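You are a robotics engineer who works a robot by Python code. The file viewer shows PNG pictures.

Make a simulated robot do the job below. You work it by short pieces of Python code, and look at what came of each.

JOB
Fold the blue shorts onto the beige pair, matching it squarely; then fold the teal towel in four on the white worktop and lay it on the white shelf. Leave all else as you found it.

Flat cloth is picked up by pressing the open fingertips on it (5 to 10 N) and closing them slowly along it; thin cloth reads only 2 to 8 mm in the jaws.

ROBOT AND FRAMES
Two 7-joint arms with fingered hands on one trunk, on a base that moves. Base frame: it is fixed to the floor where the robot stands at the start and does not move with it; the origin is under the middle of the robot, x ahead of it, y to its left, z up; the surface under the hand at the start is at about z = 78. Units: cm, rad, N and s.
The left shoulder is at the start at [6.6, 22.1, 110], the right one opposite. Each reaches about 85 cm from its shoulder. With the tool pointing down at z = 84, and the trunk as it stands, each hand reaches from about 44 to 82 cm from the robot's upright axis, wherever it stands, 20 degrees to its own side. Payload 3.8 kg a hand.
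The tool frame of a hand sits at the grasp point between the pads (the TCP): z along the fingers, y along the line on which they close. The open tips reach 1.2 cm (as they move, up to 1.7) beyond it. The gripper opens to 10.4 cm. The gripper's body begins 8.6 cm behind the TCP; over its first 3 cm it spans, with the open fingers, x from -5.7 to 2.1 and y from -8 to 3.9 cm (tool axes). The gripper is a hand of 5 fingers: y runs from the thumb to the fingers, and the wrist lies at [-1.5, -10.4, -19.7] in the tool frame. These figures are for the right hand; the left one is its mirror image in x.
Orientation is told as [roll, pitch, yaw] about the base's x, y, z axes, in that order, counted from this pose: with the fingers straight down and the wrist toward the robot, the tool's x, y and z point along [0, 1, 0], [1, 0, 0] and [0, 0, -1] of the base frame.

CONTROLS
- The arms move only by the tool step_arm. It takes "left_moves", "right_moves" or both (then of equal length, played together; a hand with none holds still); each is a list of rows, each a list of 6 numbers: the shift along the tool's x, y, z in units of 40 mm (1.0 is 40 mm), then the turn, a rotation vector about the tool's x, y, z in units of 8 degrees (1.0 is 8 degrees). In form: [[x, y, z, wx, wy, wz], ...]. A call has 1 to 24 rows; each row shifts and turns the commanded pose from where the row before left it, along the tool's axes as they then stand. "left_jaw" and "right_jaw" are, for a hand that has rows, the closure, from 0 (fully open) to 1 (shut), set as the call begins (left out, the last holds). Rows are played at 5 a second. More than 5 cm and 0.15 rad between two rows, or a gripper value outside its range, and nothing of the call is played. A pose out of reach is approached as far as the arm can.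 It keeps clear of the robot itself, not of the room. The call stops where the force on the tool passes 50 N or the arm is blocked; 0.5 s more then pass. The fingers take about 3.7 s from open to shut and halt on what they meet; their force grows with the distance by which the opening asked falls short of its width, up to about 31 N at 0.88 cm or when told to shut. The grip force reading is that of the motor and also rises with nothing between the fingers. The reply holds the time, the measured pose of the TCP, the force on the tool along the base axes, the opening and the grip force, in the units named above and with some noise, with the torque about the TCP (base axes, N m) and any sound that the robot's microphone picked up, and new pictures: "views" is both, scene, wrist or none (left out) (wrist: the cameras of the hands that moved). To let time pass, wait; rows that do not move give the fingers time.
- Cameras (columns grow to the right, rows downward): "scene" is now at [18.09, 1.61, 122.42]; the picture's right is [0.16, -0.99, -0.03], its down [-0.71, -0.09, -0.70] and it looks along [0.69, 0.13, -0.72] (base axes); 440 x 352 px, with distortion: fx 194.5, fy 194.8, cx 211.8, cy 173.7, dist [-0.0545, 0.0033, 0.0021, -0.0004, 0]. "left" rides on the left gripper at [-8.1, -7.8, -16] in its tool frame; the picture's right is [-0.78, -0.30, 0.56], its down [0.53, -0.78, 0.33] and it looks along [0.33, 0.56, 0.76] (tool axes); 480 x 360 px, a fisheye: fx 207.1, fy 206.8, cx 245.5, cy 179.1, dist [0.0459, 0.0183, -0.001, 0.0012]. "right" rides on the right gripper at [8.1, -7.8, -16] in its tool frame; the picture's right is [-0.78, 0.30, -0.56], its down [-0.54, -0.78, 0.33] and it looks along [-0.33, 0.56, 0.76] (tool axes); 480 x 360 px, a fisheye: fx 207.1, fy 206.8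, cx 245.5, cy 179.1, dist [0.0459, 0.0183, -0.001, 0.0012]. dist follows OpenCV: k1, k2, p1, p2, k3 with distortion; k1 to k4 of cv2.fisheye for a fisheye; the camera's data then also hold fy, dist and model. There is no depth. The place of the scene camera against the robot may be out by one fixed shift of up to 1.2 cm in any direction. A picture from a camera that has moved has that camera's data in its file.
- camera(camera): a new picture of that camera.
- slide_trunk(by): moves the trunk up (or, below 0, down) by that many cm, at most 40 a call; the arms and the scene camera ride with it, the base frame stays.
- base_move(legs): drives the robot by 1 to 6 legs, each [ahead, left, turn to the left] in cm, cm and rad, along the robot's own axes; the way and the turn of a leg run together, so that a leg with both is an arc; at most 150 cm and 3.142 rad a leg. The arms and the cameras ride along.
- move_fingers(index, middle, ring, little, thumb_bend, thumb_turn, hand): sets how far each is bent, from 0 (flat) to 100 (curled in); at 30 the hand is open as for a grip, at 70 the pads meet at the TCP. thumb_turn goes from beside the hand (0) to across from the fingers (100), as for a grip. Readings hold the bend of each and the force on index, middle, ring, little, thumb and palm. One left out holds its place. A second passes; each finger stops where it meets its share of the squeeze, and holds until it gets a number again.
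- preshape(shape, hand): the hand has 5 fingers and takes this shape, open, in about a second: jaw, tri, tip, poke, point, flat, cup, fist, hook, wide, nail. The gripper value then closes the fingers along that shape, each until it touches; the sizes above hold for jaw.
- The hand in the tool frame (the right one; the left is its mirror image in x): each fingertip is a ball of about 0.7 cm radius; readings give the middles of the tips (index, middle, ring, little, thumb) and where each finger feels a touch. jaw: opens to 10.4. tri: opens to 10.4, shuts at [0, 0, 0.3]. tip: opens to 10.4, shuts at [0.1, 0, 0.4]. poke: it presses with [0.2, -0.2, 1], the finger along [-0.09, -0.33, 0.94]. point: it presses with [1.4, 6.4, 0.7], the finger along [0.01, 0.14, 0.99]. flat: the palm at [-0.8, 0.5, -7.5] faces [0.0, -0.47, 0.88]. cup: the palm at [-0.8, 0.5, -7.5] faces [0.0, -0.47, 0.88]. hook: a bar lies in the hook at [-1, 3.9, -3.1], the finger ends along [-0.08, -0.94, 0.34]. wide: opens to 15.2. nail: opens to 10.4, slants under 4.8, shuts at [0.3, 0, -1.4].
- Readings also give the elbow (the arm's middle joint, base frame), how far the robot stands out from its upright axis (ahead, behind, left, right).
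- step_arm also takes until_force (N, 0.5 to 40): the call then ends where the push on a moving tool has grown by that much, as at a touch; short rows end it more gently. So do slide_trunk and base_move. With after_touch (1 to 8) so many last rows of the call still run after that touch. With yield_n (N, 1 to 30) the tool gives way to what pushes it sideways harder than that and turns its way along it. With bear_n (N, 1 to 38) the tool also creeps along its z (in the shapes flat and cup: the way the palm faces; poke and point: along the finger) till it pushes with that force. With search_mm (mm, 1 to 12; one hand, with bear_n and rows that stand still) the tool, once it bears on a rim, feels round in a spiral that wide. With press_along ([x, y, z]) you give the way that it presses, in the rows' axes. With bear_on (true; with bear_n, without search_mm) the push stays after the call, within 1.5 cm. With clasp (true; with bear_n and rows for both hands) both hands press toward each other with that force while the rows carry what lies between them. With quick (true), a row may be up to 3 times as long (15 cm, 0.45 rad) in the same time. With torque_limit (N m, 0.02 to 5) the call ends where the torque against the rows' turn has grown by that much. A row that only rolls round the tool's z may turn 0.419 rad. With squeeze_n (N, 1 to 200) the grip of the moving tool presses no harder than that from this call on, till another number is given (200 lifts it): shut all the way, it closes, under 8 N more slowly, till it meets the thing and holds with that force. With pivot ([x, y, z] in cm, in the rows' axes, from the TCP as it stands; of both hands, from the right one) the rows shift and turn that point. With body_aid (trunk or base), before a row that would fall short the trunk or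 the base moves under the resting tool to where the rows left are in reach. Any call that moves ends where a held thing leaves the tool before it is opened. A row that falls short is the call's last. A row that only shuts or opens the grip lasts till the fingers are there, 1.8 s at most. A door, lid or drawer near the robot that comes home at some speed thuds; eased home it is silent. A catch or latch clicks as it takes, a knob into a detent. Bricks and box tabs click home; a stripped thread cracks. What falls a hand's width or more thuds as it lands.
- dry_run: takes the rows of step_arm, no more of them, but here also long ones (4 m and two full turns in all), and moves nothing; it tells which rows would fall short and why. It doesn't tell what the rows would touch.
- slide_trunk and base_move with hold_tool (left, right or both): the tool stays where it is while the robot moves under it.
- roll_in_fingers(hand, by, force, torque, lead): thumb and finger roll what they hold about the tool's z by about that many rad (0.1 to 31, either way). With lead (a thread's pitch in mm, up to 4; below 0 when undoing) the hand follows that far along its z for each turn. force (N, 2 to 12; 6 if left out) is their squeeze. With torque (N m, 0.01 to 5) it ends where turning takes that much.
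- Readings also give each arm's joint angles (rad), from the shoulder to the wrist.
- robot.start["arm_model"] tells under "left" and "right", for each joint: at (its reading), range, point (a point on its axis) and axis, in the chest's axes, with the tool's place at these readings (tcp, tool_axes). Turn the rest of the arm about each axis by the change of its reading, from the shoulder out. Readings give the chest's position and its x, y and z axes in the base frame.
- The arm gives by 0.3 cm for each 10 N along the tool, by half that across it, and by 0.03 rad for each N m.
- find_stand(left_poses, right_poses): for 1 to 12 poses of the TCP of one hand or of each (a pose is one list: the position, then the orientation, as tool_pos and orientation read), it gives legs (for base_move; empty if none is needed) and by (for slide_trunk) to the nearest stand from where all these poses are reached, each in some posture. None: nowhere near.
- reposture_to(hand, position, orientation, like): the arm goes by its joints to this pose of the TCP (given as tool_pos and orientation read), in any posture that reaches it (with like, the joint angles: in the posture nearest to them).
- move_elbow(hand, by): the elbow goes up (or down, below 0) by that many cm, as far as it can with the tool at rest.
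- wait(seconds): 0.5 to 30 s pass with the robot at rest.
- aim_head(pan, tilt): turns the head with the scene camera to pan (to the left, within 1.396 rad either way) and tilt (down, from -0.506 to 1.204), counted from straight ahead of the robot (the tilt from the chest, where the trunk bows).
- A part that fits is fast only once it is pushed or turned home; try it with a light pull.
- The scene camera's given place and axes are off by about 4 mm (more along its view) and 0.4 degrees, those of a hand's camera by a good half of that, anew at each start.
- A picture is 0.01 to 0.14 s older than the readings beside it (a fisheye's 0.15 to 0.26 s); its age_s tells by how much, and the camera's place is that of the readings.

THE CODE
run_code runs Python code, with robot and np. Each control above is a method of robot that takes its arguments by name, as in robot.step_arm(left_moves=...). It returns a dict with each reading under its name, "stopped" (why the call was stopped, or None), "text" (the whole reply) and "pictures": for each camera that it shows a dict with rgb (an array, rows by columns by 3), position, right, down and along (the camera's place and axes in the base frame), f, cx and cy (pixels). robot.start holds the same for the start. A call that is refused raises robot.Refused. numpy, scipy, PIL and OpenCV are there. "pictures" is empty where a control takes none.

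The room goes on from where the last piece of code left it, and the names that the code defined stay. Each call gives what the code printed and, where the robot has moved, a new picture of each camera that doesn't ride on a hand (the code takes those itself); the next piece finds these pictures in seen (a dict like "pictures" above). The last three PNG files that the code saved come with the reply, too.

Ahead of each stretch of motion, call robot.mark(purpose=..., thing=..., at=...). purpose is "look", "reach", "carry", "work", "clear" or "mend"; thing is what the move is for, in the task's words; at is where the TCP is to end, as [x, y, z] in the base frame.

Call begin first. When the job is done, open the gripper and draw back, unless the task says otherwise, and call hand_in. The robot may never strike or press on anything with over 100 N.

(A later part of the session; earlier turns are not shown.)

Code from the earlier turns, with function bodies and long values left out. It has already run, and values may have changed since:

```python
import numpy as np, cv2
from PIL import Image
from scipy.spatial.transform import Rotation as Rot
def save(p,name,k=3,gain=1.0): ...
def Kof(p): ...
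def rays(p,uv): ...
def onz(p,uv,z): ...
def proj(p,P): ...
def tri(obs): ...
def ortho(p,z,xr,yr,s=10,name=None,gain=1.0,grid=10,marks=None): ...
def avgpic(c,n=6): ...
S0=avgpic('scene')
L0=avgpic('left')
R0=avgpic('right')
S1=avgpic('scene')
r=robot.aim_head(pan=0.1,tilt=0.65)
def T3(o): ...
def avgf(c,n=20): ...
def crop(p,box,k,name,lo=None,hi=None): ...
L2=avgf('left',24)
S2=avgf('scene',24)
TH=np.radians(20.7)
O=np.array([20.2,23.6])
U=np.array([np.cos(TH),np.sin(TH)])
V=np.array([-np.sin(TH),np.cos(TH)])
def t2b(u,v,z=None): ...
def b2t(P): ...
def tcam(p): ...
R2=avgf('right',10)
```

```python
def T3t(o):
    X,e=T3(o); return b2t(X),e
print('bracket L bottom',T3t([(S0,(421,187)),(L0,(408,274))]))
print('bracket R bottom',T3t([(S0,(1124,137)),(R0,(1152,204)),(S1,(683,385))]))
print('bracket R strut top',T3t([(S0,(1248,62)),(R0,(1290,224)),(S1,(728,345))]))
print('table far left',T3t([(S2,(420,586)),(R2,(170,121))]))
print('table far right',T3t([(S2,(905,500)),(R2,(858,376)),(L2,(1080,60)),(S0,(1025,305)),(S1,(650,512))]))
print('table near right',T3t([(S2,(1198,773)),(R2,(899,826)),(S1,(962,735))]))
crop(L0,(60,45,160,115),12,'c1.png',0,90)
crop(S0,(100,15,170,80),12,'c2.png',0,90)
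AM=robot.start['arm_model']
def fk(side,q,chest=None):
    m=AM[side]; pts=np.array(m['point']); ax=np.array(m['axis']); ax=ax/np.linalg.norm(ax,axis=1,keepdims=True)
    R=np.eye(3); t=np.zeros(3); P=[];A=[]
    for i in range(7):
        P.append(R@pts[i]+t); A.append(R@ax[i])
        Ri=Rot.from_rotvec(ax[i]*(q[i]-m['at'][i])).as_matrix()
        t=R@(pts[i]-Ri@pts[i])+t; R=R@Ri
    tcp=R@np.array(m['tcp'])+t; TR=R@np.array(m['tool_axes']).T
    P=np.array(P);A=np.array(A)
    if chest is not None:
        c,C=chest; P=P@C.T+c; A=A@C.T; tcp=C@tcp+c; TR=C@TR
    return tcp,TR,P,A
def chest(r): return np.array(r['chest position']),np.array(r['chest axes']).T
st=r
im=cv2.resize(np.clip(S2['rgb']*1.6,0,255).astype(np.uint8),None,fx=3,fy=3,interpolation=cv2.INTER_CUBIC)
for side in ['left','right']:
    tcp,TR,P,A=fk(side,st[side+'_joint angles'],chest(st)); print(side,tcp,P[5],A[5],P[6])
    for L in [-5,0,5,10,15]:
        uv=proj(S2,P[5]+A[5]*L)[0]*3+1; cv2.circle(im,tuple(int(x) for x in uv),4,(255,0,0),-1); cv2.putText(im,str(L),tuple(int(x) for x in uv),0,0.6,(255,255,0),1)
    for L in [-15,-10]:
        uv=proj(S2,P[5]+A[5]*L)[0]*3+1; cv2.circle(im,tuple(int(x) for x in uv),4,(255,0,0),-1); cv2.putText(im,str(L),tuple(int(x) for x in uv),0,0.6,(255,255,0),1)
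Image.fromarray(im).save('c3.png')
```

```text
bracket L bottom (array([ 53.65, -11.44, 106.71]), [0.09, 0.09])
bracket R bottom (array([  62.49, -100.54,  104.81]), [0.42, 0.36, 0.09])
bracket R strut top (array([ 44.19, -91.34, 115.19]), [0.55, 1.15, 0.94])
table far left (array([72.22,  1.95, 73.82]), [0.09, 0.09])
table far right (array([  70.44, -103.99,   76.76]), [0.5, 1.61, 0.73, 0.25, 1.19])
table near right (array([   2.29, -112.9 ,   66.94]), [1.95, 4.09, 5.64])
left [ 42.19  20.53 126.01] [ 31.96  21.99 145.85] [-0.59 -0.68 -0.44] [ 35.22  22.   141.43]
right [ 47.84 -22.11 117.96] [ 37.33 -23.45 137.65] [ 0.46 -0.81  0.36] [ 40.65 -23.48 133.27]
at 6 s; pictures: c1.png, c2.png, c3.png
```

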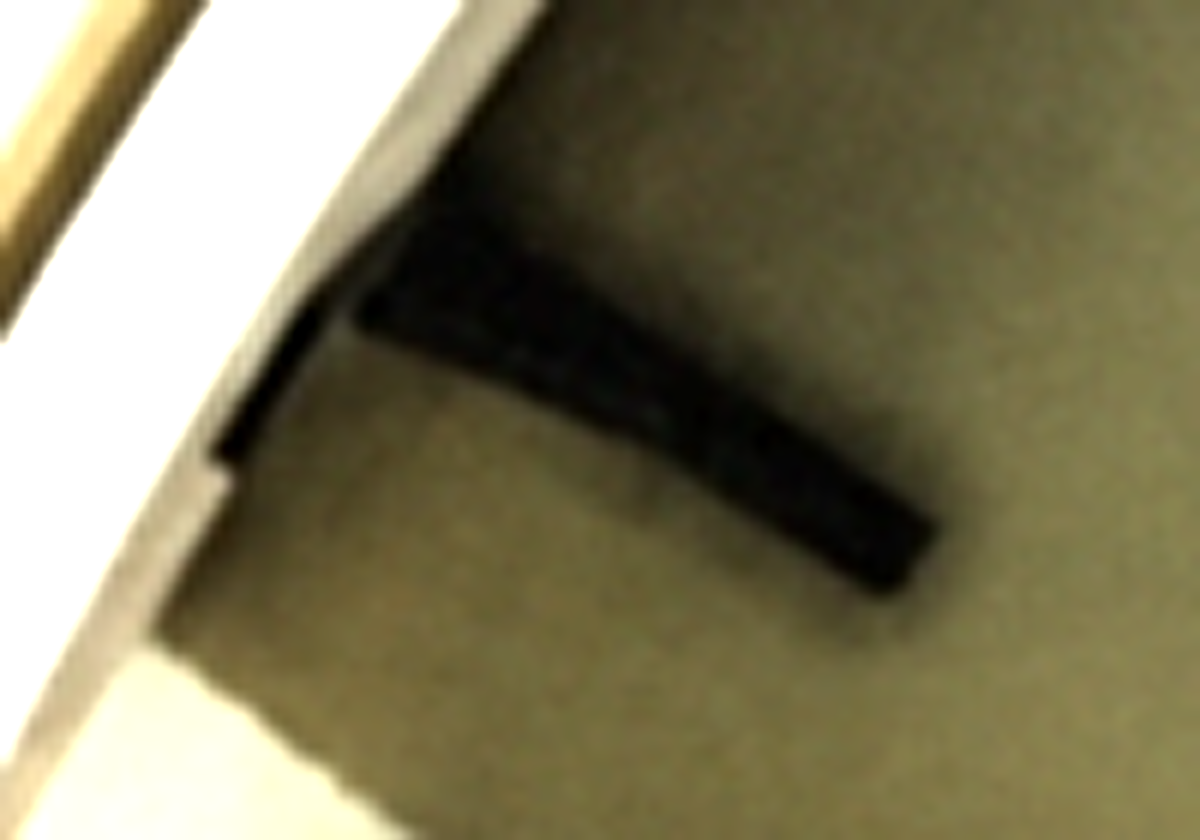

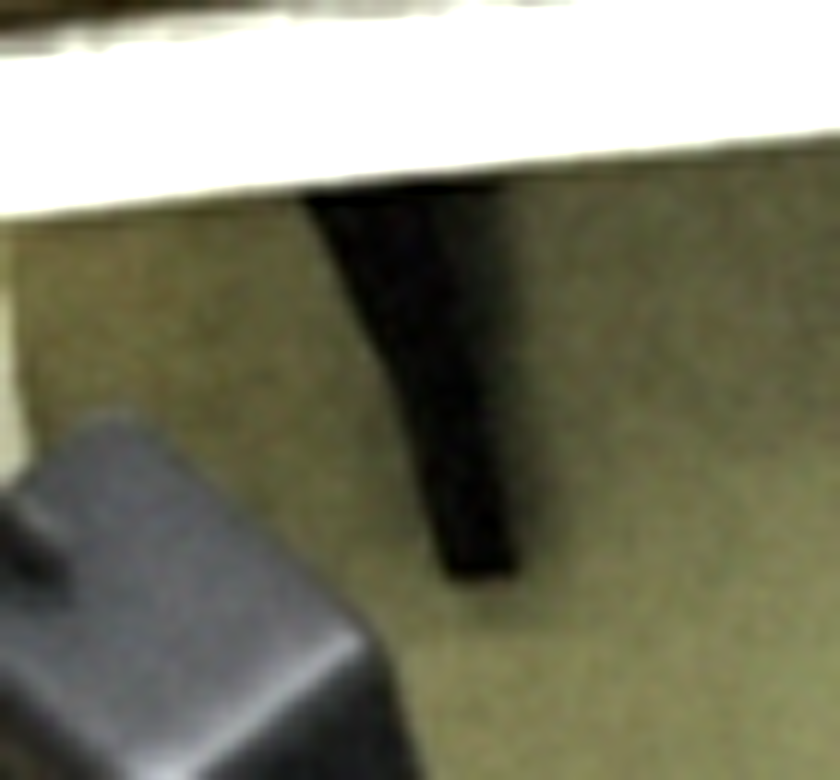

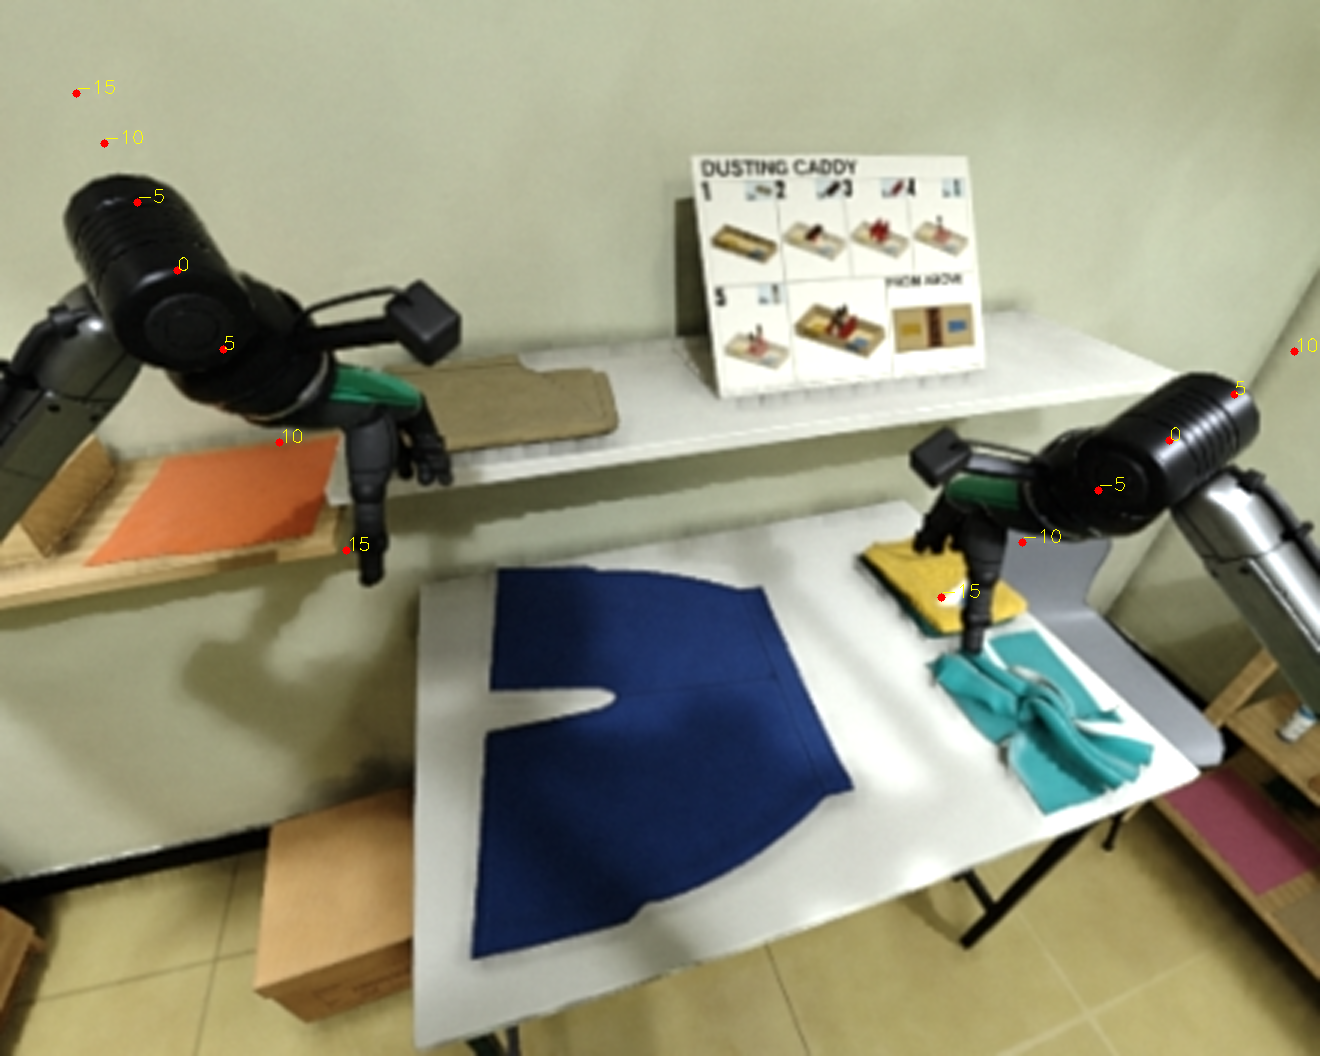

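```python
from scipy.optimize import least_squares
R0m=np.array([[0,1,0],[1,0,0],[0,0,-1.]]).T
def ori2R(o): return Rot.from_euler('xyz',o).as_matrix()@R0m
def R2ori(R): return Rot.from_matrix(R@R0m.T).as_euler('xyz')
def ypr(yaw,fwd=0,roll=0):  # degrees, base frame; fwd: fingers tipped away from wrist side
    return Rot.from_euler('xyz',[roll,-fwd,yaw],degrees=True).as_matrix()@R0m
def Rz(a): return Rot.from_euler('z',a).as_matrix()
def chest_at(xy,head,slide):
    bow=max(0,0.196*(26-slide)/26); c=np.array([-2.93+29*np.sin(bow),0,110.73+slide*1.023])
    return Rz(head)@c+np.array([xy[0],xy[1],0]),Rz(head)@Rot.from_euler('y',bow).as_matrix()
def ik(side,p,R,ch,q0=None):
    m=AM[side]; rg=np.array(m['range']); q0=np.array(m['at'] if q0 is None else q0)
    def f(q):
        t,TR,_,_=fk(side,q,ch)
        return np.r_[t-p,20*Rot.from_matrix(TR@R.T).as_rotvec(),0.02*(q-q0)]
    s=least_squares(f,np.clip(q0,rg[:,0]+.04,rg[:,1]-.04),bounds=(rg[:,0]+.03,rg[:,1]-.03))
    return s.x,float(np.linalg.norm(s.fun[:6]))
# base outline
print('base outline L2',onz(L2,np.array([(1115,940),(1160,860),(1240,785),(1330,745),(1400,780),(1422,850),(1150,1000),(1265,1072)])/3,14))
print('base outline R2',onz(R2,np.array([(35,805),(100,785),(200,800),(290,850),(345,920),(335,1000),(250,1075)])/3,14))
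print('wheel',onz(R2,np.array([(365,930),(320,877)])/3,8))
# shorts corners on the plane, from several views
pts={'hemNO':[(S0,(419,830)),(L0,(1048,932)),(S2,(472,958)),(L2,(1081,865))],
'hemNI':[(S0,(466,547)),(L0,(790,590)),(S2,(487,732)),(L2,(907,651)),(R2,(93,364))],
'hemFI':[(S0,(476,497)),(L0,(742,528)),(S2,(490,689)),(L2,(869,606)),(R2,(135,305))],
'hemFO':[(S0,(497,368)),(L0,(621,372)),(S2,(499,569)),(L2,(749,466)),(R2,(277,142))],
'crotch':[(S0,(643,508)),(L0,(940,379)),(R0,(283,183)),(S2,(614,697)),(L2,(1008,507)),(R2,(286,403))],
'wF':[(S0,(846,389)),(L0,(997,89)),(R0,(726,209)),(S2,(763,588)),(L2,(1048,257)),(R2,(603,366))],
'wN':[(S0,(989,627)),(R0,(644,645)),(S2,(853,789)),(L2,(1325,420)),(R2,(516,699))]}
KP={}
for k,o in pts.items():
    a=np.array([onz(p,[(u/3-1/3,v/3-1/3)],78)[0,:2] for p,(u,v) in o]); KP[k]=a.mean(0); print(k,a.mean(0),a.std(0),b2t(a.mean(0)))
Wc=(KP['wF']+KP['wN'])/2; Hc=(KP['hemNO']+KP['hemFO']+KP['hemNI']+KP['hemFI'])/4
Sd=(Hc-Wc)/np.linalg.norm(Hc-Wc); Td=np.array([Sd[1],-Sd[0]]); print(Wc,Sd,Td,np.degrees(np.arctan2(Td[1],Td[0])))
def s2b(s,t,z): p=Wc+s*Sd+t*Td; return np.array([p[0],p[1],z])
def b2s(P): d=np.array(P)[...,:2]-Wc; return np.stack([d@Sd,d@Td],-1)
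for k in KP: print(k,b2s(KP[k]))
YS=np.degrees(np.arctan2(Td[1],Td[0]))
for (u,v,h,sl) in [(-20,-38,0,0),(-18,-38,0,0),(-18,-40,0,-6),(-20,-38,-5,-6)]:
    ch=chest_at(t2b(u,v),np.radians(h),sl)
    print(u,v,h,sl,t2b(u,v),ik('left',s2b(45.5,27,79),ypr(YS),ch),ik('right',s2b(2.7,15.6,79),ypr(YS),ch))
print(b2t(s2b(45.5,27,79)))
print(robot.find_stand(left_poses=[list(s2b(45.5,27,79))+list(R2ori(ypr(YS)))],right_poses=[list(s2b(2.7,15.6,79))+list(R2ori(ypr(YS)))]))
ortho(tcam(L2),119.8,(30,76),(-40,5),24,'c1.png',1.9,grid=5)
```

```text
base outline L2 [[  5.31  28.03  14.  ]
 [ 15.19  14.55  14.  ]
 [ 20.07  -4.33  14.  ]
 [ 17.49 -22.01  14.  ]
 [  5.35 -29.83  14.  ]
 [ -7.14 -27.3   14.  ]
 [ -7.81  26.65  14.  ]
 [-29.15  13.17  14.  ]]
base outline R2 [[  7.74  28.2   14.  ]
 [ 16.46  20.33  14.  ]
 [ 23.17   4.57  14.  ]
 [ 23.21 -12.49  14.  ]
 [ 16.47 -25.82  14.  ]
 [  2.77 -29.67  14.  ]
 [-15.32 -21.52  14.  ]]
wheel [[ 15.09 -30.4    8.  ]
 [ 20.46 -19.22   8.  ]]
hemNO [27.95 20.4 ] [0.12 0.1 ] [ 6.12 -5.74]
hemNI [55.39 26.61] [0.51 0.38] [33.98 -9.62]
hemFI [62.55 28.32] [0.43 0.33] [ 41.28 -10.56]
hemFO [89.7  34.95] [0.57 0.21] [ 69.03 -13.95]
crotch [63.56  9.19] [0.7  0.39] [ 35.46 -28.81]
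wF [ 89.92 -14.75] [1.15 0.4 ] [ 51.66 -60.52]
wN [ 51.86 -24.02] [0.58 0.4 ] [ 12.79 -55.73]
[ 70.89 -19.38] [-0.25  0.97] [0.97 0.25] 14.324734786293996
hemNO [ 49.17 -31.76]
hemNI [48.4  -3.64]
hemFI [48.28  3.72]
hemFO [47.99 31.67]
crotch [29.5  -0.04]
wF [-0.22 19.58]
wN [  0.22 -19.58]
-20 -38 0 0 [ 14.92 -19.02] (array([ 1.29,  0.64, -0.6 ,  0.55,  0.84, -0.92, -0.03]), 0.00026716170842216563) (array([ 1.28, -0.16, -0.8 ,  0.7 ,  0.38, -1.05,  0.42]), 0.00016151349411390472)
-18 -38 0 0 [ 16.79 -18.31] (array([ 1.15,  0.74, -0.58,  0.81,  0.83, -0.98,  0.09]), 0.00013055468095391254) (array([ 1.2 , -0.07, -0.83,  0.91,  0.37, -1.13,  0.47]), 0.00010002988966007914)
-18 -40 0 -6 [ 17.5  -20.18] (array([ 1.2 ,  0.85, -0.52,  0.97,  0.86, -1.13,  0.1 ]), 9.877097023848715e-05) (array([ 1.3 , -0.07, -0.83,  1.06,  0.38, -1.31,  0.53]), 7.995475632910773e-05)
-20 -38 -5 -6 [ 14.92 -19.02] (array([ 1.18,  0.91, -0.49,  0.94,  0.87, -1.11,  0.11]), 0.0001038862644720528) (array([ 1.43, -0.26, -0.8 ,  0.7 ,  0.41, -1.15,  0.4 ]), 0.00017454719382789085)
[ 64.11 -15.91  79.  ]
{'stopped': None, 'text': 'legs: [[22.5, -15.0, 0.0]]\nby: -30.0', 'legs': [[22.5, -15.0, 0.0]], 'by': -30.0, 'pictures': {}}
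at 6 s; pictures: scene, c1.png
```

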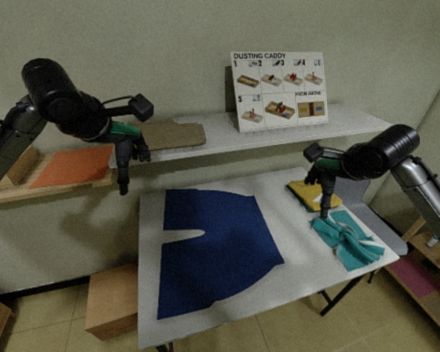

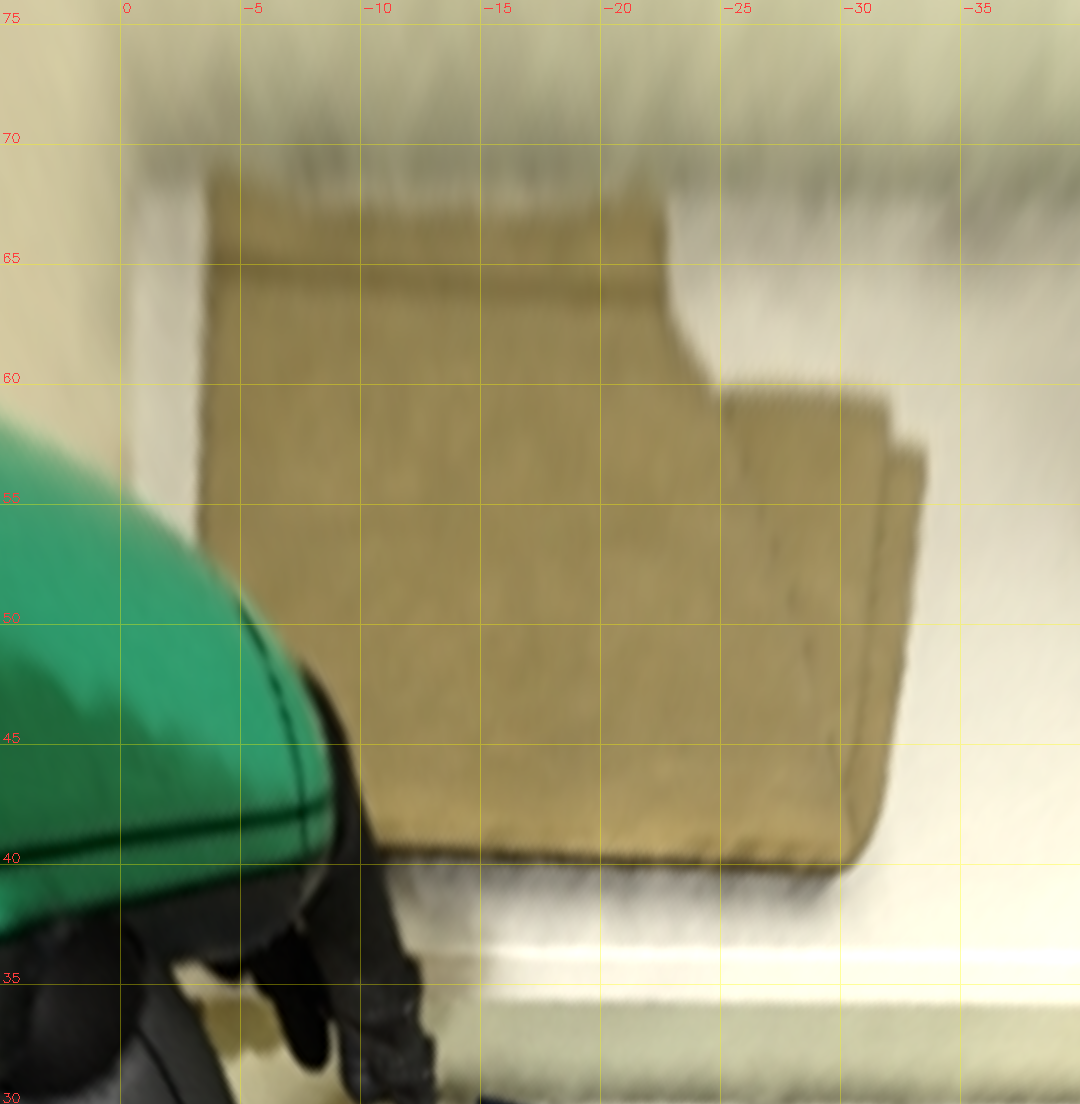

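```python
def brief(r):
    print('t',r['clock'],'stopped:',r['stopped'],'| base',r['robot x, y, heading'],'trunk',r['trunk travel left (down, up)'],'chest',r['chest position'])
    for s in ['left','right']:
        print(' ',s,r[s+'_tool_pos'],'uv',b2t(np.array(r[s+'_tool_pos']))[:2],'ori',np.degrees(r[s+'_orientation']).round(1),'F',r[s+'_wrist_force'],'w',r[s+'_width'],'g',r[s+'_gripper_force'],'ff',r[s+'_finger forces'])
        print('     q',r[s+'_joint angles'],'elbow',r[s+'_elbow'])
robot.mark(purpose='reach',thing='blue shorts',at=list(s2b(45.5,27,79)))
st=robot.slide_trunk(by=-27); brief(st)
st=robot.base_move(legs=[[5.6,-16.0,0],[10.9,-2.4,0]]); brief(st); print(st['text'])
S3=avgf('scene',8);L3=avgf('left',8);R3=avgf('right',8)
save(S3,'s3.png',gain=1.3)
mk=[b2t(v) for v in KP.values()]
ortho(tcam(L3),78,(-5,80),(-75,10),12,'c1.png',1.6,marks=mk)
ortho(tcam(R3),78,(-5,80),(-105,-20),12,'c2.png',1.6,marks=mk)
```

```text
t 10.3 stopped: None | base [-0.07, -0.11, 0.001] trunk [-17.2, 28.4] chest [3.05, -0.01, 109.66]
  left [42.16, 20.52, 99.19] uv [ 19.45 -10.64] ori [ 0.2  0.3 -0.3] F [0.1, -0.1, 0.1] w 10.37 g 0.1 ff [0.0, 0.0, 0.1, 0.0, 0.0, 0.0]
     q [0.953, 0.871, -0.278, 2.447, 0.993, -2.005, 0.876] elbow [22.2, 43.9, 96.4]
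  right [47.82, -22.09, 91.13] uv [  9.69 -52.5 ] ori [-0.5 -0.5 -0.1] F [-0.1, 0.0, -0.3] w 10.37 g 0.1 ff [0.0, 0.0, 0.0, 0.0, 0.0, 0.0]
     q [0.649, 0.744, -0.227, 2.321, 0.653, -1.805, 0.635] elbow [18.9, -41.41, 90.2]
t 13.3 stopped: None | base [16.64, -17.82, -0.005] trunk [-17.2, 28.4] chest [19.65, -17.78, 109.63]
  left [58.87, 2.5, 99.01] uv [ 28.72 -33.41] ori [ 0.2  0.5 -0.6] F [0.2, 0.0, -0.1] w 10.37 g 0.0 ff [0.0, 0.0, 0.1, 0.0, 0.0, 0.0]
     q [0.949, 0.871, -0.279, 2.447, 0.991, -2.004, 0.876] elbow [38.9, 26.1, 96.39]
  right [64.28, -40.1, 90.89] uv [ 18.72 -75.17] ori [-0.5 -0.3 -0.4] F [0.3, -0.1, -0.5] w 10.37 g 0.0 ff [0.0, 0.0, 0.0, 0.0, 0.0, 0.0]
     q [0.646, 0.744, -0.229, 2.32, 0.651, -1.803, 0.635] elbow [35.11, -59.2, 90.1]
clock: 13.3
left_tool_pos: [58.87, 2.5, 99.01]
left_orientation: [0.003, 0.009, -0.011]
left_wrist_force: [0.2, 0.0, -0.1]
left_torque: [0.0, 0.02, 0.0]
left_width: 10.37
left_gripper_force: 0.0
left_shape: jaw
left_bend: [30.0, 30.0, 30.0, 30.0, 30.0, 97.0]
left_finger forces: [0.0, 0.0, 0.1, 0.0, 0.0, 0.0]
left_fingertips: [[-0.53, 5.82, 0.27], [1.06, 5.87, 0.37], [2.76, 5.97, -0.01], [4.34, 5.69, -1.92], [0.0, -5.91, 0.18]]
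left_joint angles: [0.949, 0.871, -0.279, 2.447, 0.991, -2.004, 0.876]
left_elbow: [38.9, 26.1, 96.39]
right_tool_pos: [64.28, -40.1, 90.89]
right_orientation: [-0.009, -0.005, -0.007]
right_wrist_force: [0.3, -0.1, -0.5]
right_torque: [0.02, 0.0, 0.01]
right_width: 10.37
right_gripper_force: 0.0
right_shape: jaw
right_bend: [30.0, 30.0, 30.0, 30.0, 30.0, 97.0]
right_finger forces: [0.0, 0.0, 0.0, 0.0, 0.0, 0.0]
right_fingertips: [[0.58, 5.83, 0.27], [-1.09, 5.95, 0.37], [-2.81, 5.91, 0.04], [-4.33, 5.68, -1.81], [0.04, -5.89, 0.19]]
right_joint angles: [0.646, 0.744, -0.229, 2.32, 0.651, -1.803, 0.635]
right_elbow: [35.11, -59.2, 90.1]
trunk travel left (down, up): [-17.2, 28.4]
robot x, y, heading: [16.64, -17.82, -0.005]
stands out: [55.0, 34.0, 52.0, 49.0]
chest position: [19.65, -17.78, 109.63]
chest axes: [[0.9775, -0.0053, -0.2107], [0.0055, 1.0, 0.0002], [0.2107, -0.0013, 0.9776]]
head pan, tilt: [0.101, 0.648]
at 13 s; pictures: scene, s3.png, c1.png, c2.png
```

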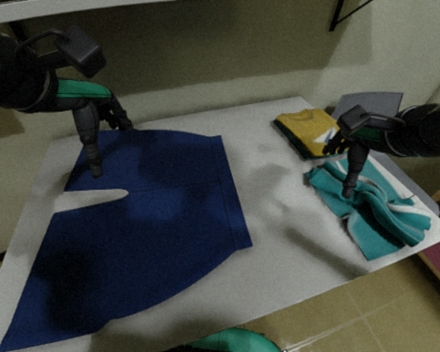

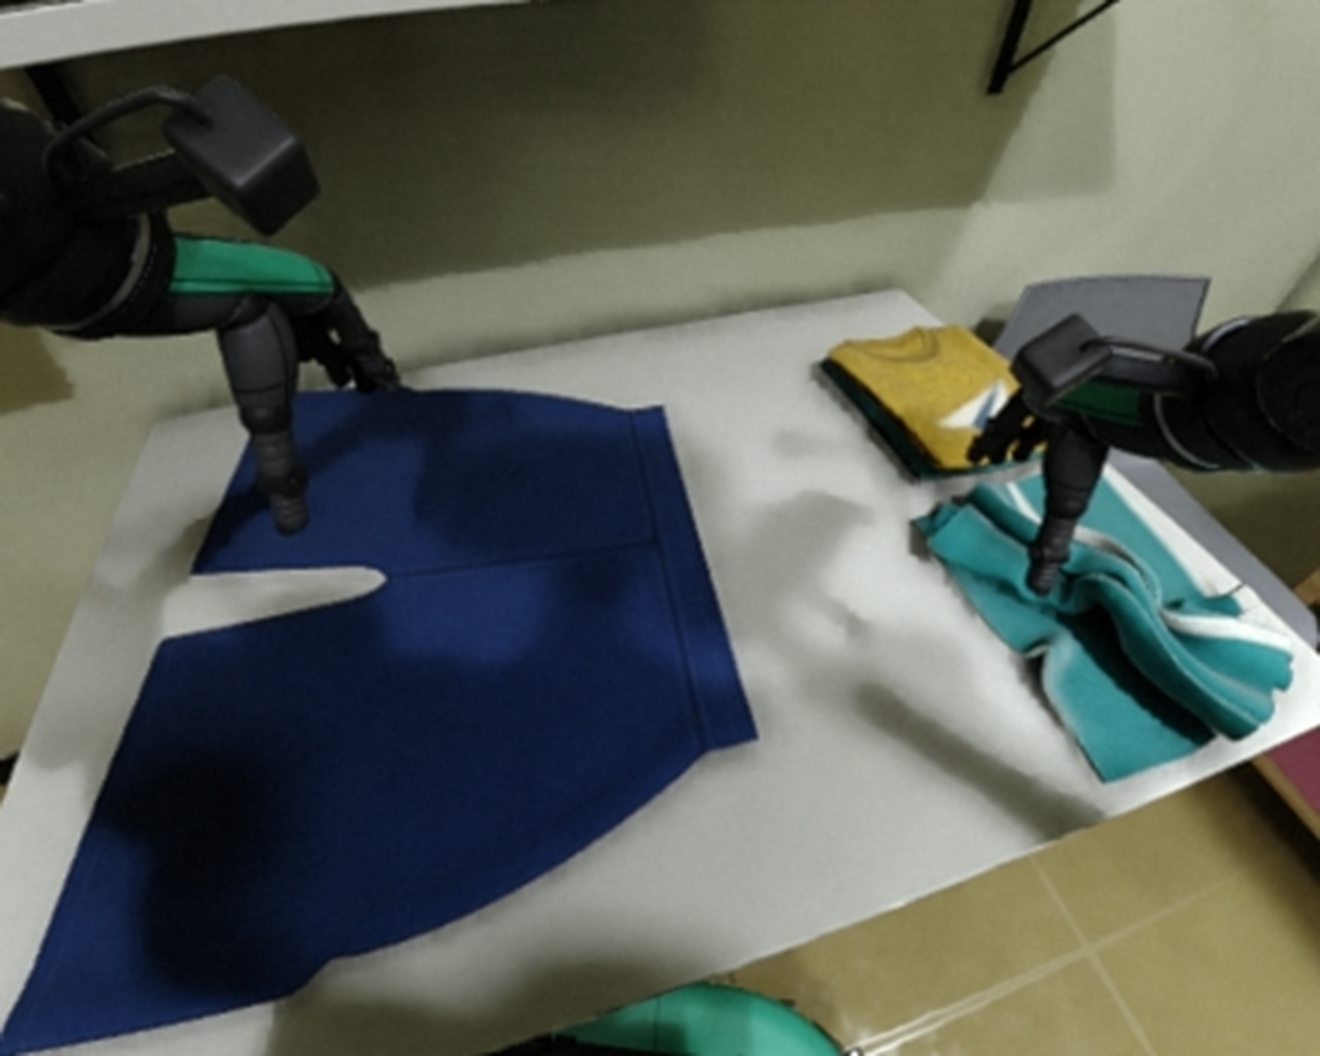

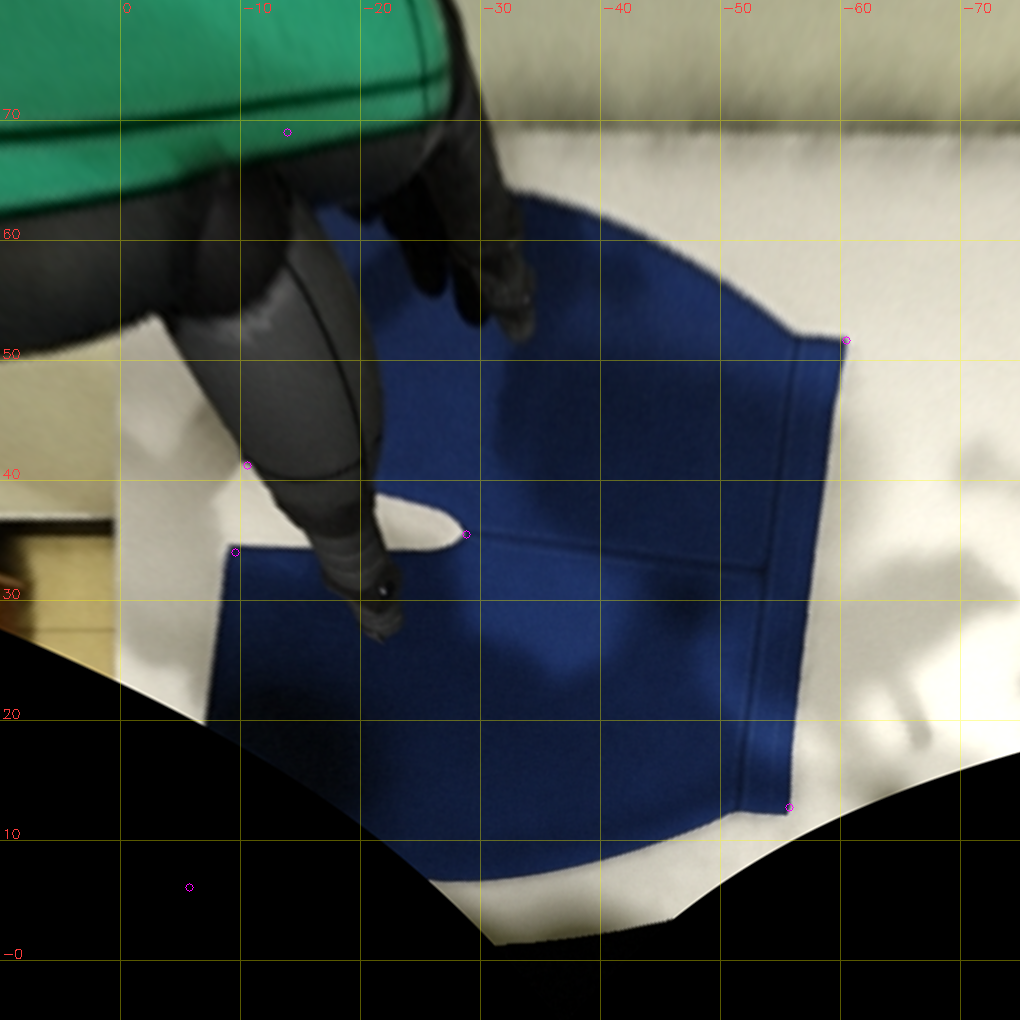

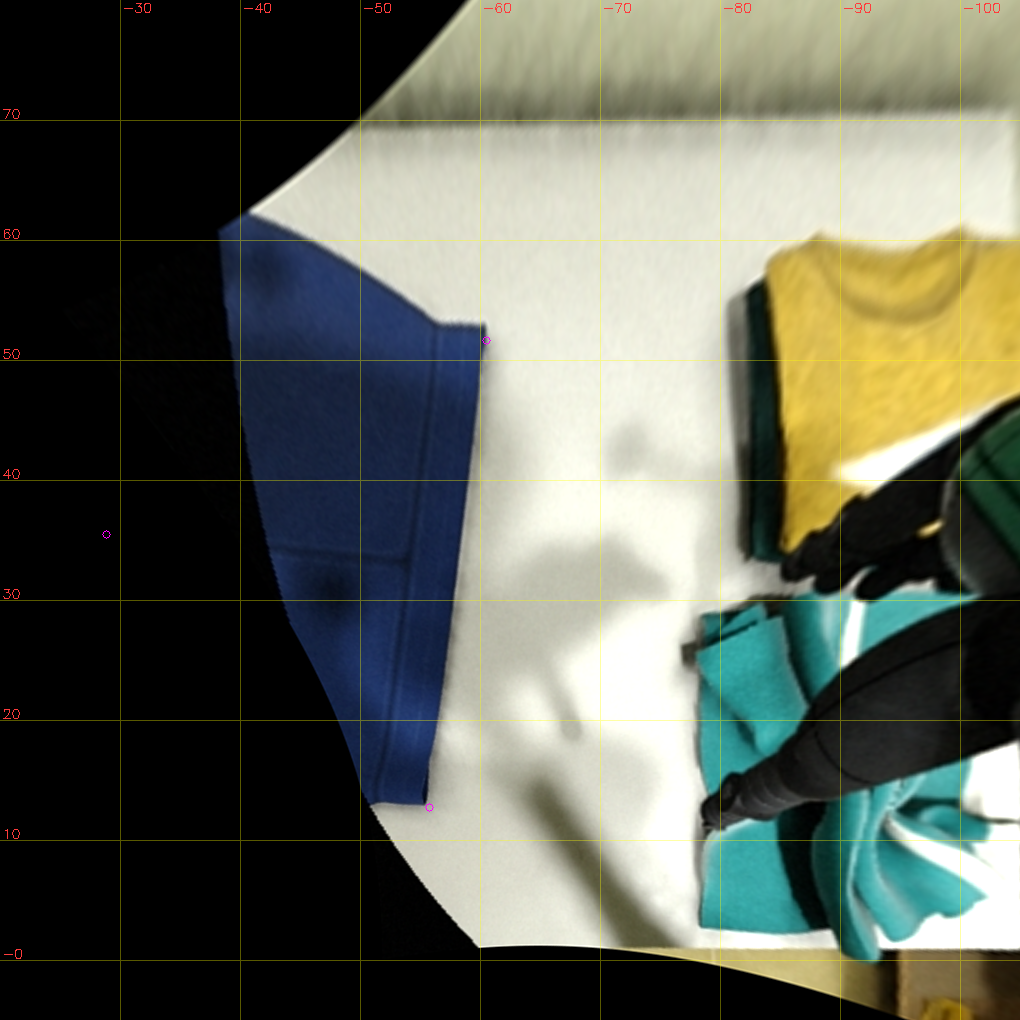

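```python
from scipy.spatial.transform import Slerp
from scipy.interpolate import CubicSpline, PchipInterpolator
def pose(side,r=None):
    r=r or st
    return np.array(r[side+'_tool_pos'],float),ori2R(r[side+'_orientation'])
def torows(start,poses):
    p,R=start; rows=[]
    for p2,R2_ in poses:
        d=R.T@(np.array(p2)-p)/4.0; w=np.degrees(Rot.from_matrix(R.T@R2_).as_rotvec())/8.0
        rows.append([float(x) for x in np.r_[d,w]]); p,R=np.array(p2),R2_
    return rows
def ease(n,a=0.6):
    t=np.arange(1,n+1)/n
    return (1-a)*t+a*(0.5-0.5*np.cos(np.pi*t))
def path(keys,n,ts=None,a=0.5):
    P=np.array([k[0] for k in keys],float); Rs=Rot.from_matrix([k[1] for k in keys])
    if ts is None:
        d=np.linalg.norm(np.diff(P,axis=0),axis=1)/4+np.array([(Rs[i].inv()*Rs[i+1]).magnitude() for i in range(len(keys)-1)])/0.14*0.3+1e-6
        ts=np.r_[0,np.cumsum(d)]; ts/=ts[-1]
    e=np.clip(ease(n,a),0,1); f=PchipInterpolator(ts,P); s=Slerp(ts,Rs)
    return [(f(t),s(t).as_matrix()) for t in e]
def mx(rows):
    a=np.array(rows); return round(4*np.linalg.norm(a[:,:3],axis=1).max(),2),round(np.radians(8)*np.linalg.norm(a[:,3:],axis=1).max(),3)
def plan(L=None,R=None,n=10,ts=None,a=0.5):
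    kw={}
    for side,keys in (('left',L),('right',R)):
        if keys is None: continue
        s0=pose(side); kw[side+'_moves']=torows(s0,path([s0]+keys,n,ts,a))
    return kw
def dry(kw):
    print({k:mx(v) for k,v in kw.items() if k.endswith('moves')}); r=robot.dry_run(**{k:v for k,v in kw.items() if k.endswith('moves')}); print(r['text']); return r
def go(kw,**extra):
    global st
    st=robot.step_arm(**kw,**extra); brief(st); return st
Z=[0,0,0,0,0,0]
RS=ypr(YS)
GL=(45.6,26.7); GR=(2.7,15.8)
print(b2t(s2b(*GL,79)),b2t(s2b(*GR,79)))
kw=plan(L=[(t2b(42,-25,86),ypr(7)),(s2b(*GL,81.5),RS)],R=[(t2b(31,-67,85.5),ypr(7)),(s2b(*GR,81.5),RS)],n=14,ts=[0,0.48,1])
r=dry(kw)
```

```text
[ 63.82 -15.77  79.  ] [ 48.22 -57.2   79.  ]
{'left_moves': (np.float64(3.92), np.float64(0.025)), 'right_moves': (np.float64(3.32), np.float64(0.024))}
every row is in reach
left fingertips at the last pose, as now bent (base frame): [[91.2, 32.3, 81.3], [90.8, 34.0, 81.2], [90.5, 35.6, 81.6], [89.8, 37.0, 83.5], [79.7, 30.0, 81.4]]
right fingertips at the last pose, as now bent (base frame): [[90.9, -10.8, 81.3], [91.4, -12.4, 81.2], [91.9, -14.1, 81.6], [92.0, -15.6, 83.5], [79.7, -14.3, 81.4]]
at 13 s; pictures: scene
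```

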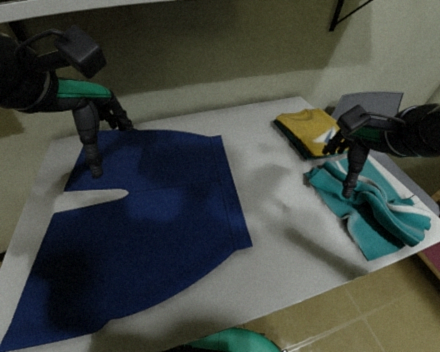

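```python
robot.mark(purpose='reach',thing='blue shorts',at=list(s2b(*GL,79.5)))
go(kw,left_jaw=0.57,right_jaw=0.57)
print(st['left_fingertips'],st['right_fingertips'])
def tips(side,r=None):
    r=r or st; p,R=pose(side,r); return np.array(r[side+'_fingertips'])@R.T+p
print(b2t(tips('left')),b2t(tips('right')))
L4=avgf('left',8);R4=avgf('right',8)
save(L4,'l.png',2,1.5)
ortho(tcam(L4),78,(45,78),(-35,0),24,'c1.png',1.8,grid=5,marks=mk+list(b2t(tips('left'))))
ortho(tcam(R4),78,(30,63),(-75,-40),24,'c2.png',1.8,grid=5,marks=mk+list(b2t(tips('right'))))
```

```text
t 16.6 stopped: None | base [16.63, -17.83, -0.005] trunk [-17.2, 28.4] chest [19.54, -17.76, 109.66]
  left [85.39, 31.43, 81.51] uv [ 63.75 -15.72] ori [-0.2 -0.1 14.4] F [-0.1, -0.3, 0.2] w 4.46 g 0.1 ff [0.0, 0.0, 0.1, 0.0, 0.0, 0.1]
     q [1.127, 0.747, -0.428, 0.935, 0.738, -1.107, 0.105] elbow [42.99, 23.2, 97.39]
  right [85.45, -12.85, 81.6] uv [ 48.15 -57.16] ori [-0.2 -0.1 14.2] F [0.3, -0.2, 0.1] w 4.49 g 0.0 ff [0.0, 0.0, 0.1, 0.1, 0.1, 0.0]
     q [1.285, -0.035, -0.867, 0.969, 0.44, -1.204, 0.494] elbow [49.81, -36.7, 96.6]
[[-0.64, 3.0, 0.35], [1.17, 2.9, 0.39], [2.77, 2.94, -0.03], [4.23, 3.19, -1.16], [0.06, -3.06, 0.29]] [[0.59, 2.91, 0.4], [-1.09, 3.04, 0.38], [-2.71, 2.98, 0.03], [-4.3, 3.23, -1.25], [0.0, -3.11, 0.28]]
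[[ 66.66 -16.69  81.17]
 [ 66.76 -14.88  81.12]
 [ 66.98 -13.29  81.54]
 [ 67.38 -11.86  82.66]
 [ 60.71 -15.32  81.21]] [[ 51.11 -56.91  81.2 ]
 [ 51.05 -58.59  81.23]
 [ 50.81 -60.19  81.59]
 [ 50.87 -61.79  82.87]
 [ 45.06 -56.81  81.31]]
at 17 s; pictures: scene, l.png, c1.png, c2.png
```

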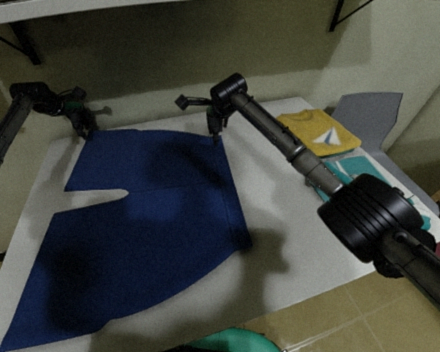

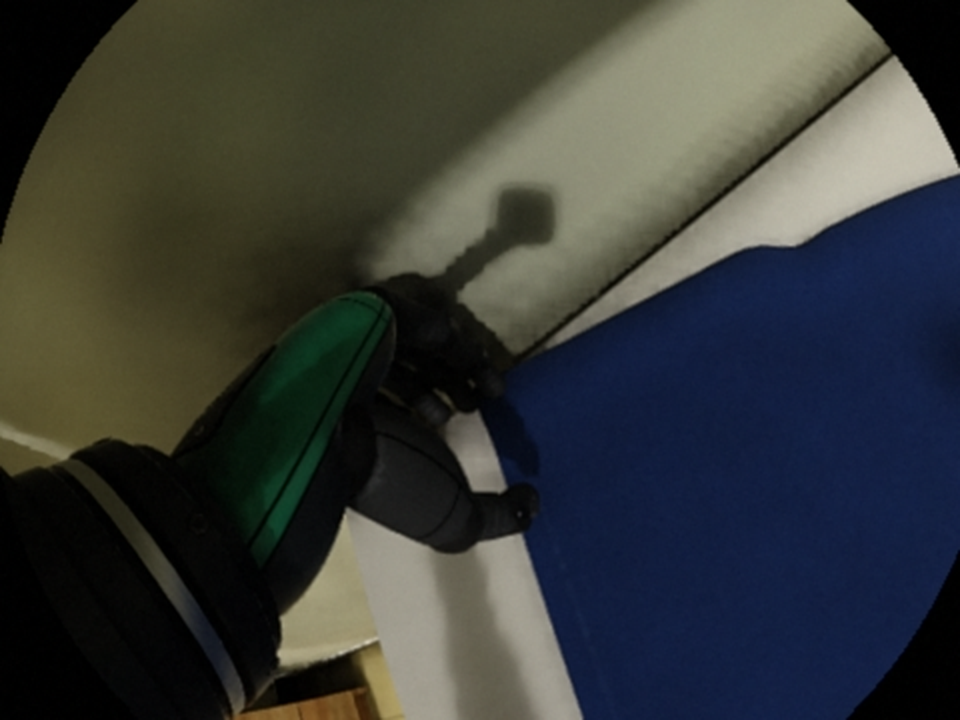

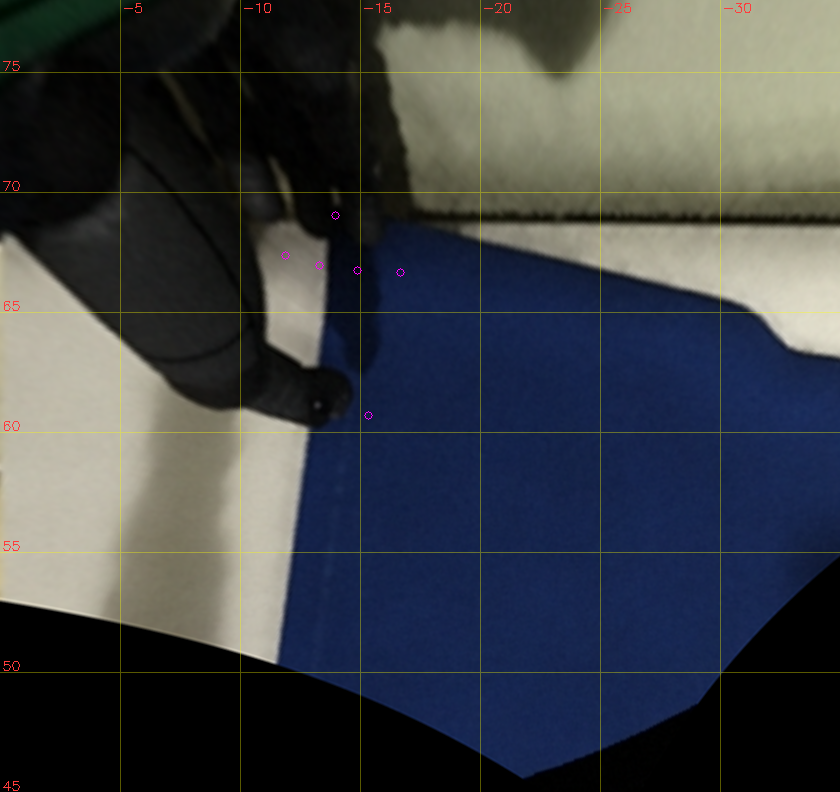

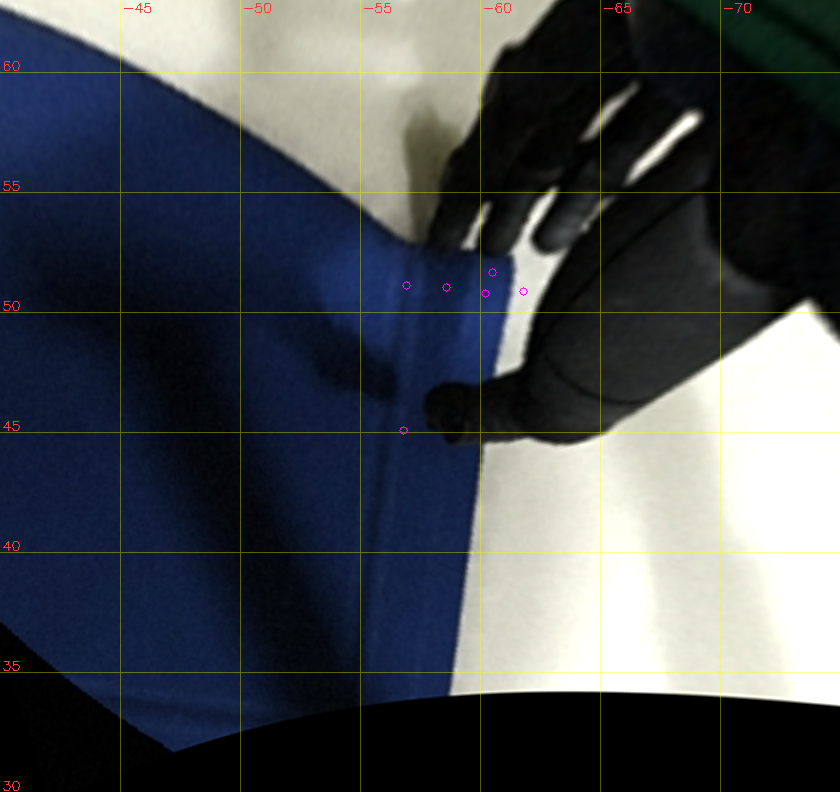

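```python
robot.mark(purpose='reach',thing='blue shorts',at=list(s2b(*GL,79.2)))
pl=s2b(*GL,80); pr=t2b(48.5,-57.8,80)
kw={'left_moves':torows(pose('left'),[(pl+[0,0,0.6],RS)]+[(pl-[0,0,0.35*i],RS) for i in range(0,7)]),
    'right_moves':torows(pose('right'),[(pr+[0,0,0.6],RS)]+[(pr-[0,0,0.35*i],RS) for i in range(0,7)])}
go(kw,until_force=4)
go({'left_moves':[Z]*4,'right_moves':[Z]*4},bear_n=7)
```

```text
t 18.7 stopped: stopped in row 6 (right hand): the force on the tool changed by as much as was asked; the commanded pose now lies on the row's line, as far along as the tool got | base [16.64, -17.82, -0.005] trunk [-17.3, 28.4] chest [19.54, -17.75, 109.64]
  left [85.47, 31.47, 79.16] uv [ 63.84 -15.71] ori [ 0.1  0.1 14.4] F [0.1, 0.0, 0.2] w 4.46 g 0.0 ff [0.0, 0.0, 0.1, 0.1, 0.1, 0.0]
     q [1.11, 0.726, -0.431, 0.894, 0.73, -1.058, 0.094] elbow [43.1, 22.69, 96.82]
  right [86.04, -13.22, 79.33] uv [ 48.57 -57.72] ori [ 0.3 -0.3 14.3] F [0.2, -0.2, 1.3] w 4.49 g 0.0 ff [0.1, 0.0, 0.1, 0.0, 0.1, 0.0]
     q [1.293, -0.021, -0.934, 0.909, 0.494, -1.121, 0.508] elbow [49.89, -37.01, 96.69]
t 20.0 stopped: None | base [16.64, -17.82, -0.005] trunk [-17.3, 28.4] chest [19.41, -17.8, 109.68]
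  left [85.47, 31.45, 78.93] uv [ 63.83 -15.73] ori [ 0.1  0.  14.5] F [-0.7, -0.6, 7.5] w 4.51 g 0.0 ff [0.0, 0.1, 0.0, 0.0, 0.0, 0.0]
     q [1.108, 0.721, -0.431, 0.883, 0.728, -1.047, 0.091] elbow [43.09, 22.61, 96.8]
  right [85.95, -13.22, 79.24] uv [ 48.49 -57.68] ori [ 0.3 -0.4 14.3] F [0.9, 0.0, 5.5] w 4.56 g 0.0 ff [0.0, 0.0, 0.0, 0.0, 0.0, 0.1]
     q [1.29, -0.021, -0.935, 0.908, 0.49, -1.115, 0.508] elbow [49.89, -37.01, 96.69]
at 20 s; pictures: scene
```

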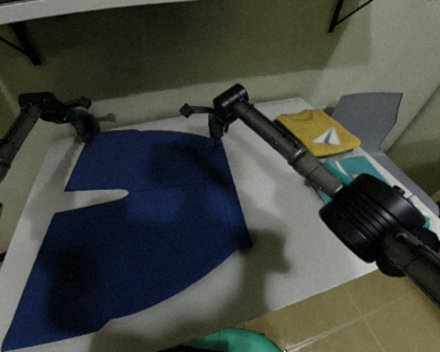

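```python
robot.mark(purpose='work',thing='blue shorts',at=list(st['left_tool_pos']))
go({'left_moves':[Z]*11,'right_moves':[Z]*11},left_jaw=1.0,right_jaw=1.0,bear_n=7)
print(st['left_fingertips'],st['right_fingertips'])
L4=avgf('left',6);R4=avgf('right',6)
crop(L4,(140,100,380,320),5,'c1.png',0,130);crop(R4,(100,100,340,320),5,'c2.png',0,130)
```

```text
t 24.5 stopped: None | base [16.64, -17.82, -0.005] trunk [-17.3, 28.4] chest [19.37, -17.79, 109.68]
  left [85.39, 31.39, 78.91] uv [ 63.74 -15.76] ori [ 0.  -0.1 14.4] F [-0.5, -1.3, 6.3] w 0.0 g 31.1 ff [0.0, 0.0, 0.0, 0.0, 0.1, 0.1]
     q [1.103, 0.723, -0.429, 0.89, 0.73, -1.045, 0.093] elbow [43.01, 22.61, 96.69]
  right [85.84, -13.15, 79.33] uv [ 48.41 -57.58] ori [ 0.3 -0.3 14.5] F [-1.8, 0.5, 7.9] w 0.0 g 31.0 ff [0.1, 0.1, 0.1, 0.0, 0.0, 0.0]
     q [1.292, -0.024, -0.932, 0.906, 0.494, -1.119, 0.503] elbow [49.89, -37.01, 96.69]
[[-0.64, 0.15, 0.38], [1.1, -0.07, 0.3], [2.71, -0.11, 0.02], [4.33, 0.12, -1.18], [-0.16, -1.12, 0.15]] [[0.59, 0.36, 0.49], [-1.29, 0.34, 0.4], [-2.74, 0.02, 0.11], [-4.36, 0.22, -1.15], [0.06, -1.45, 0.3]]
at 25 s; pictures: scene, c1.png, c2.png
```

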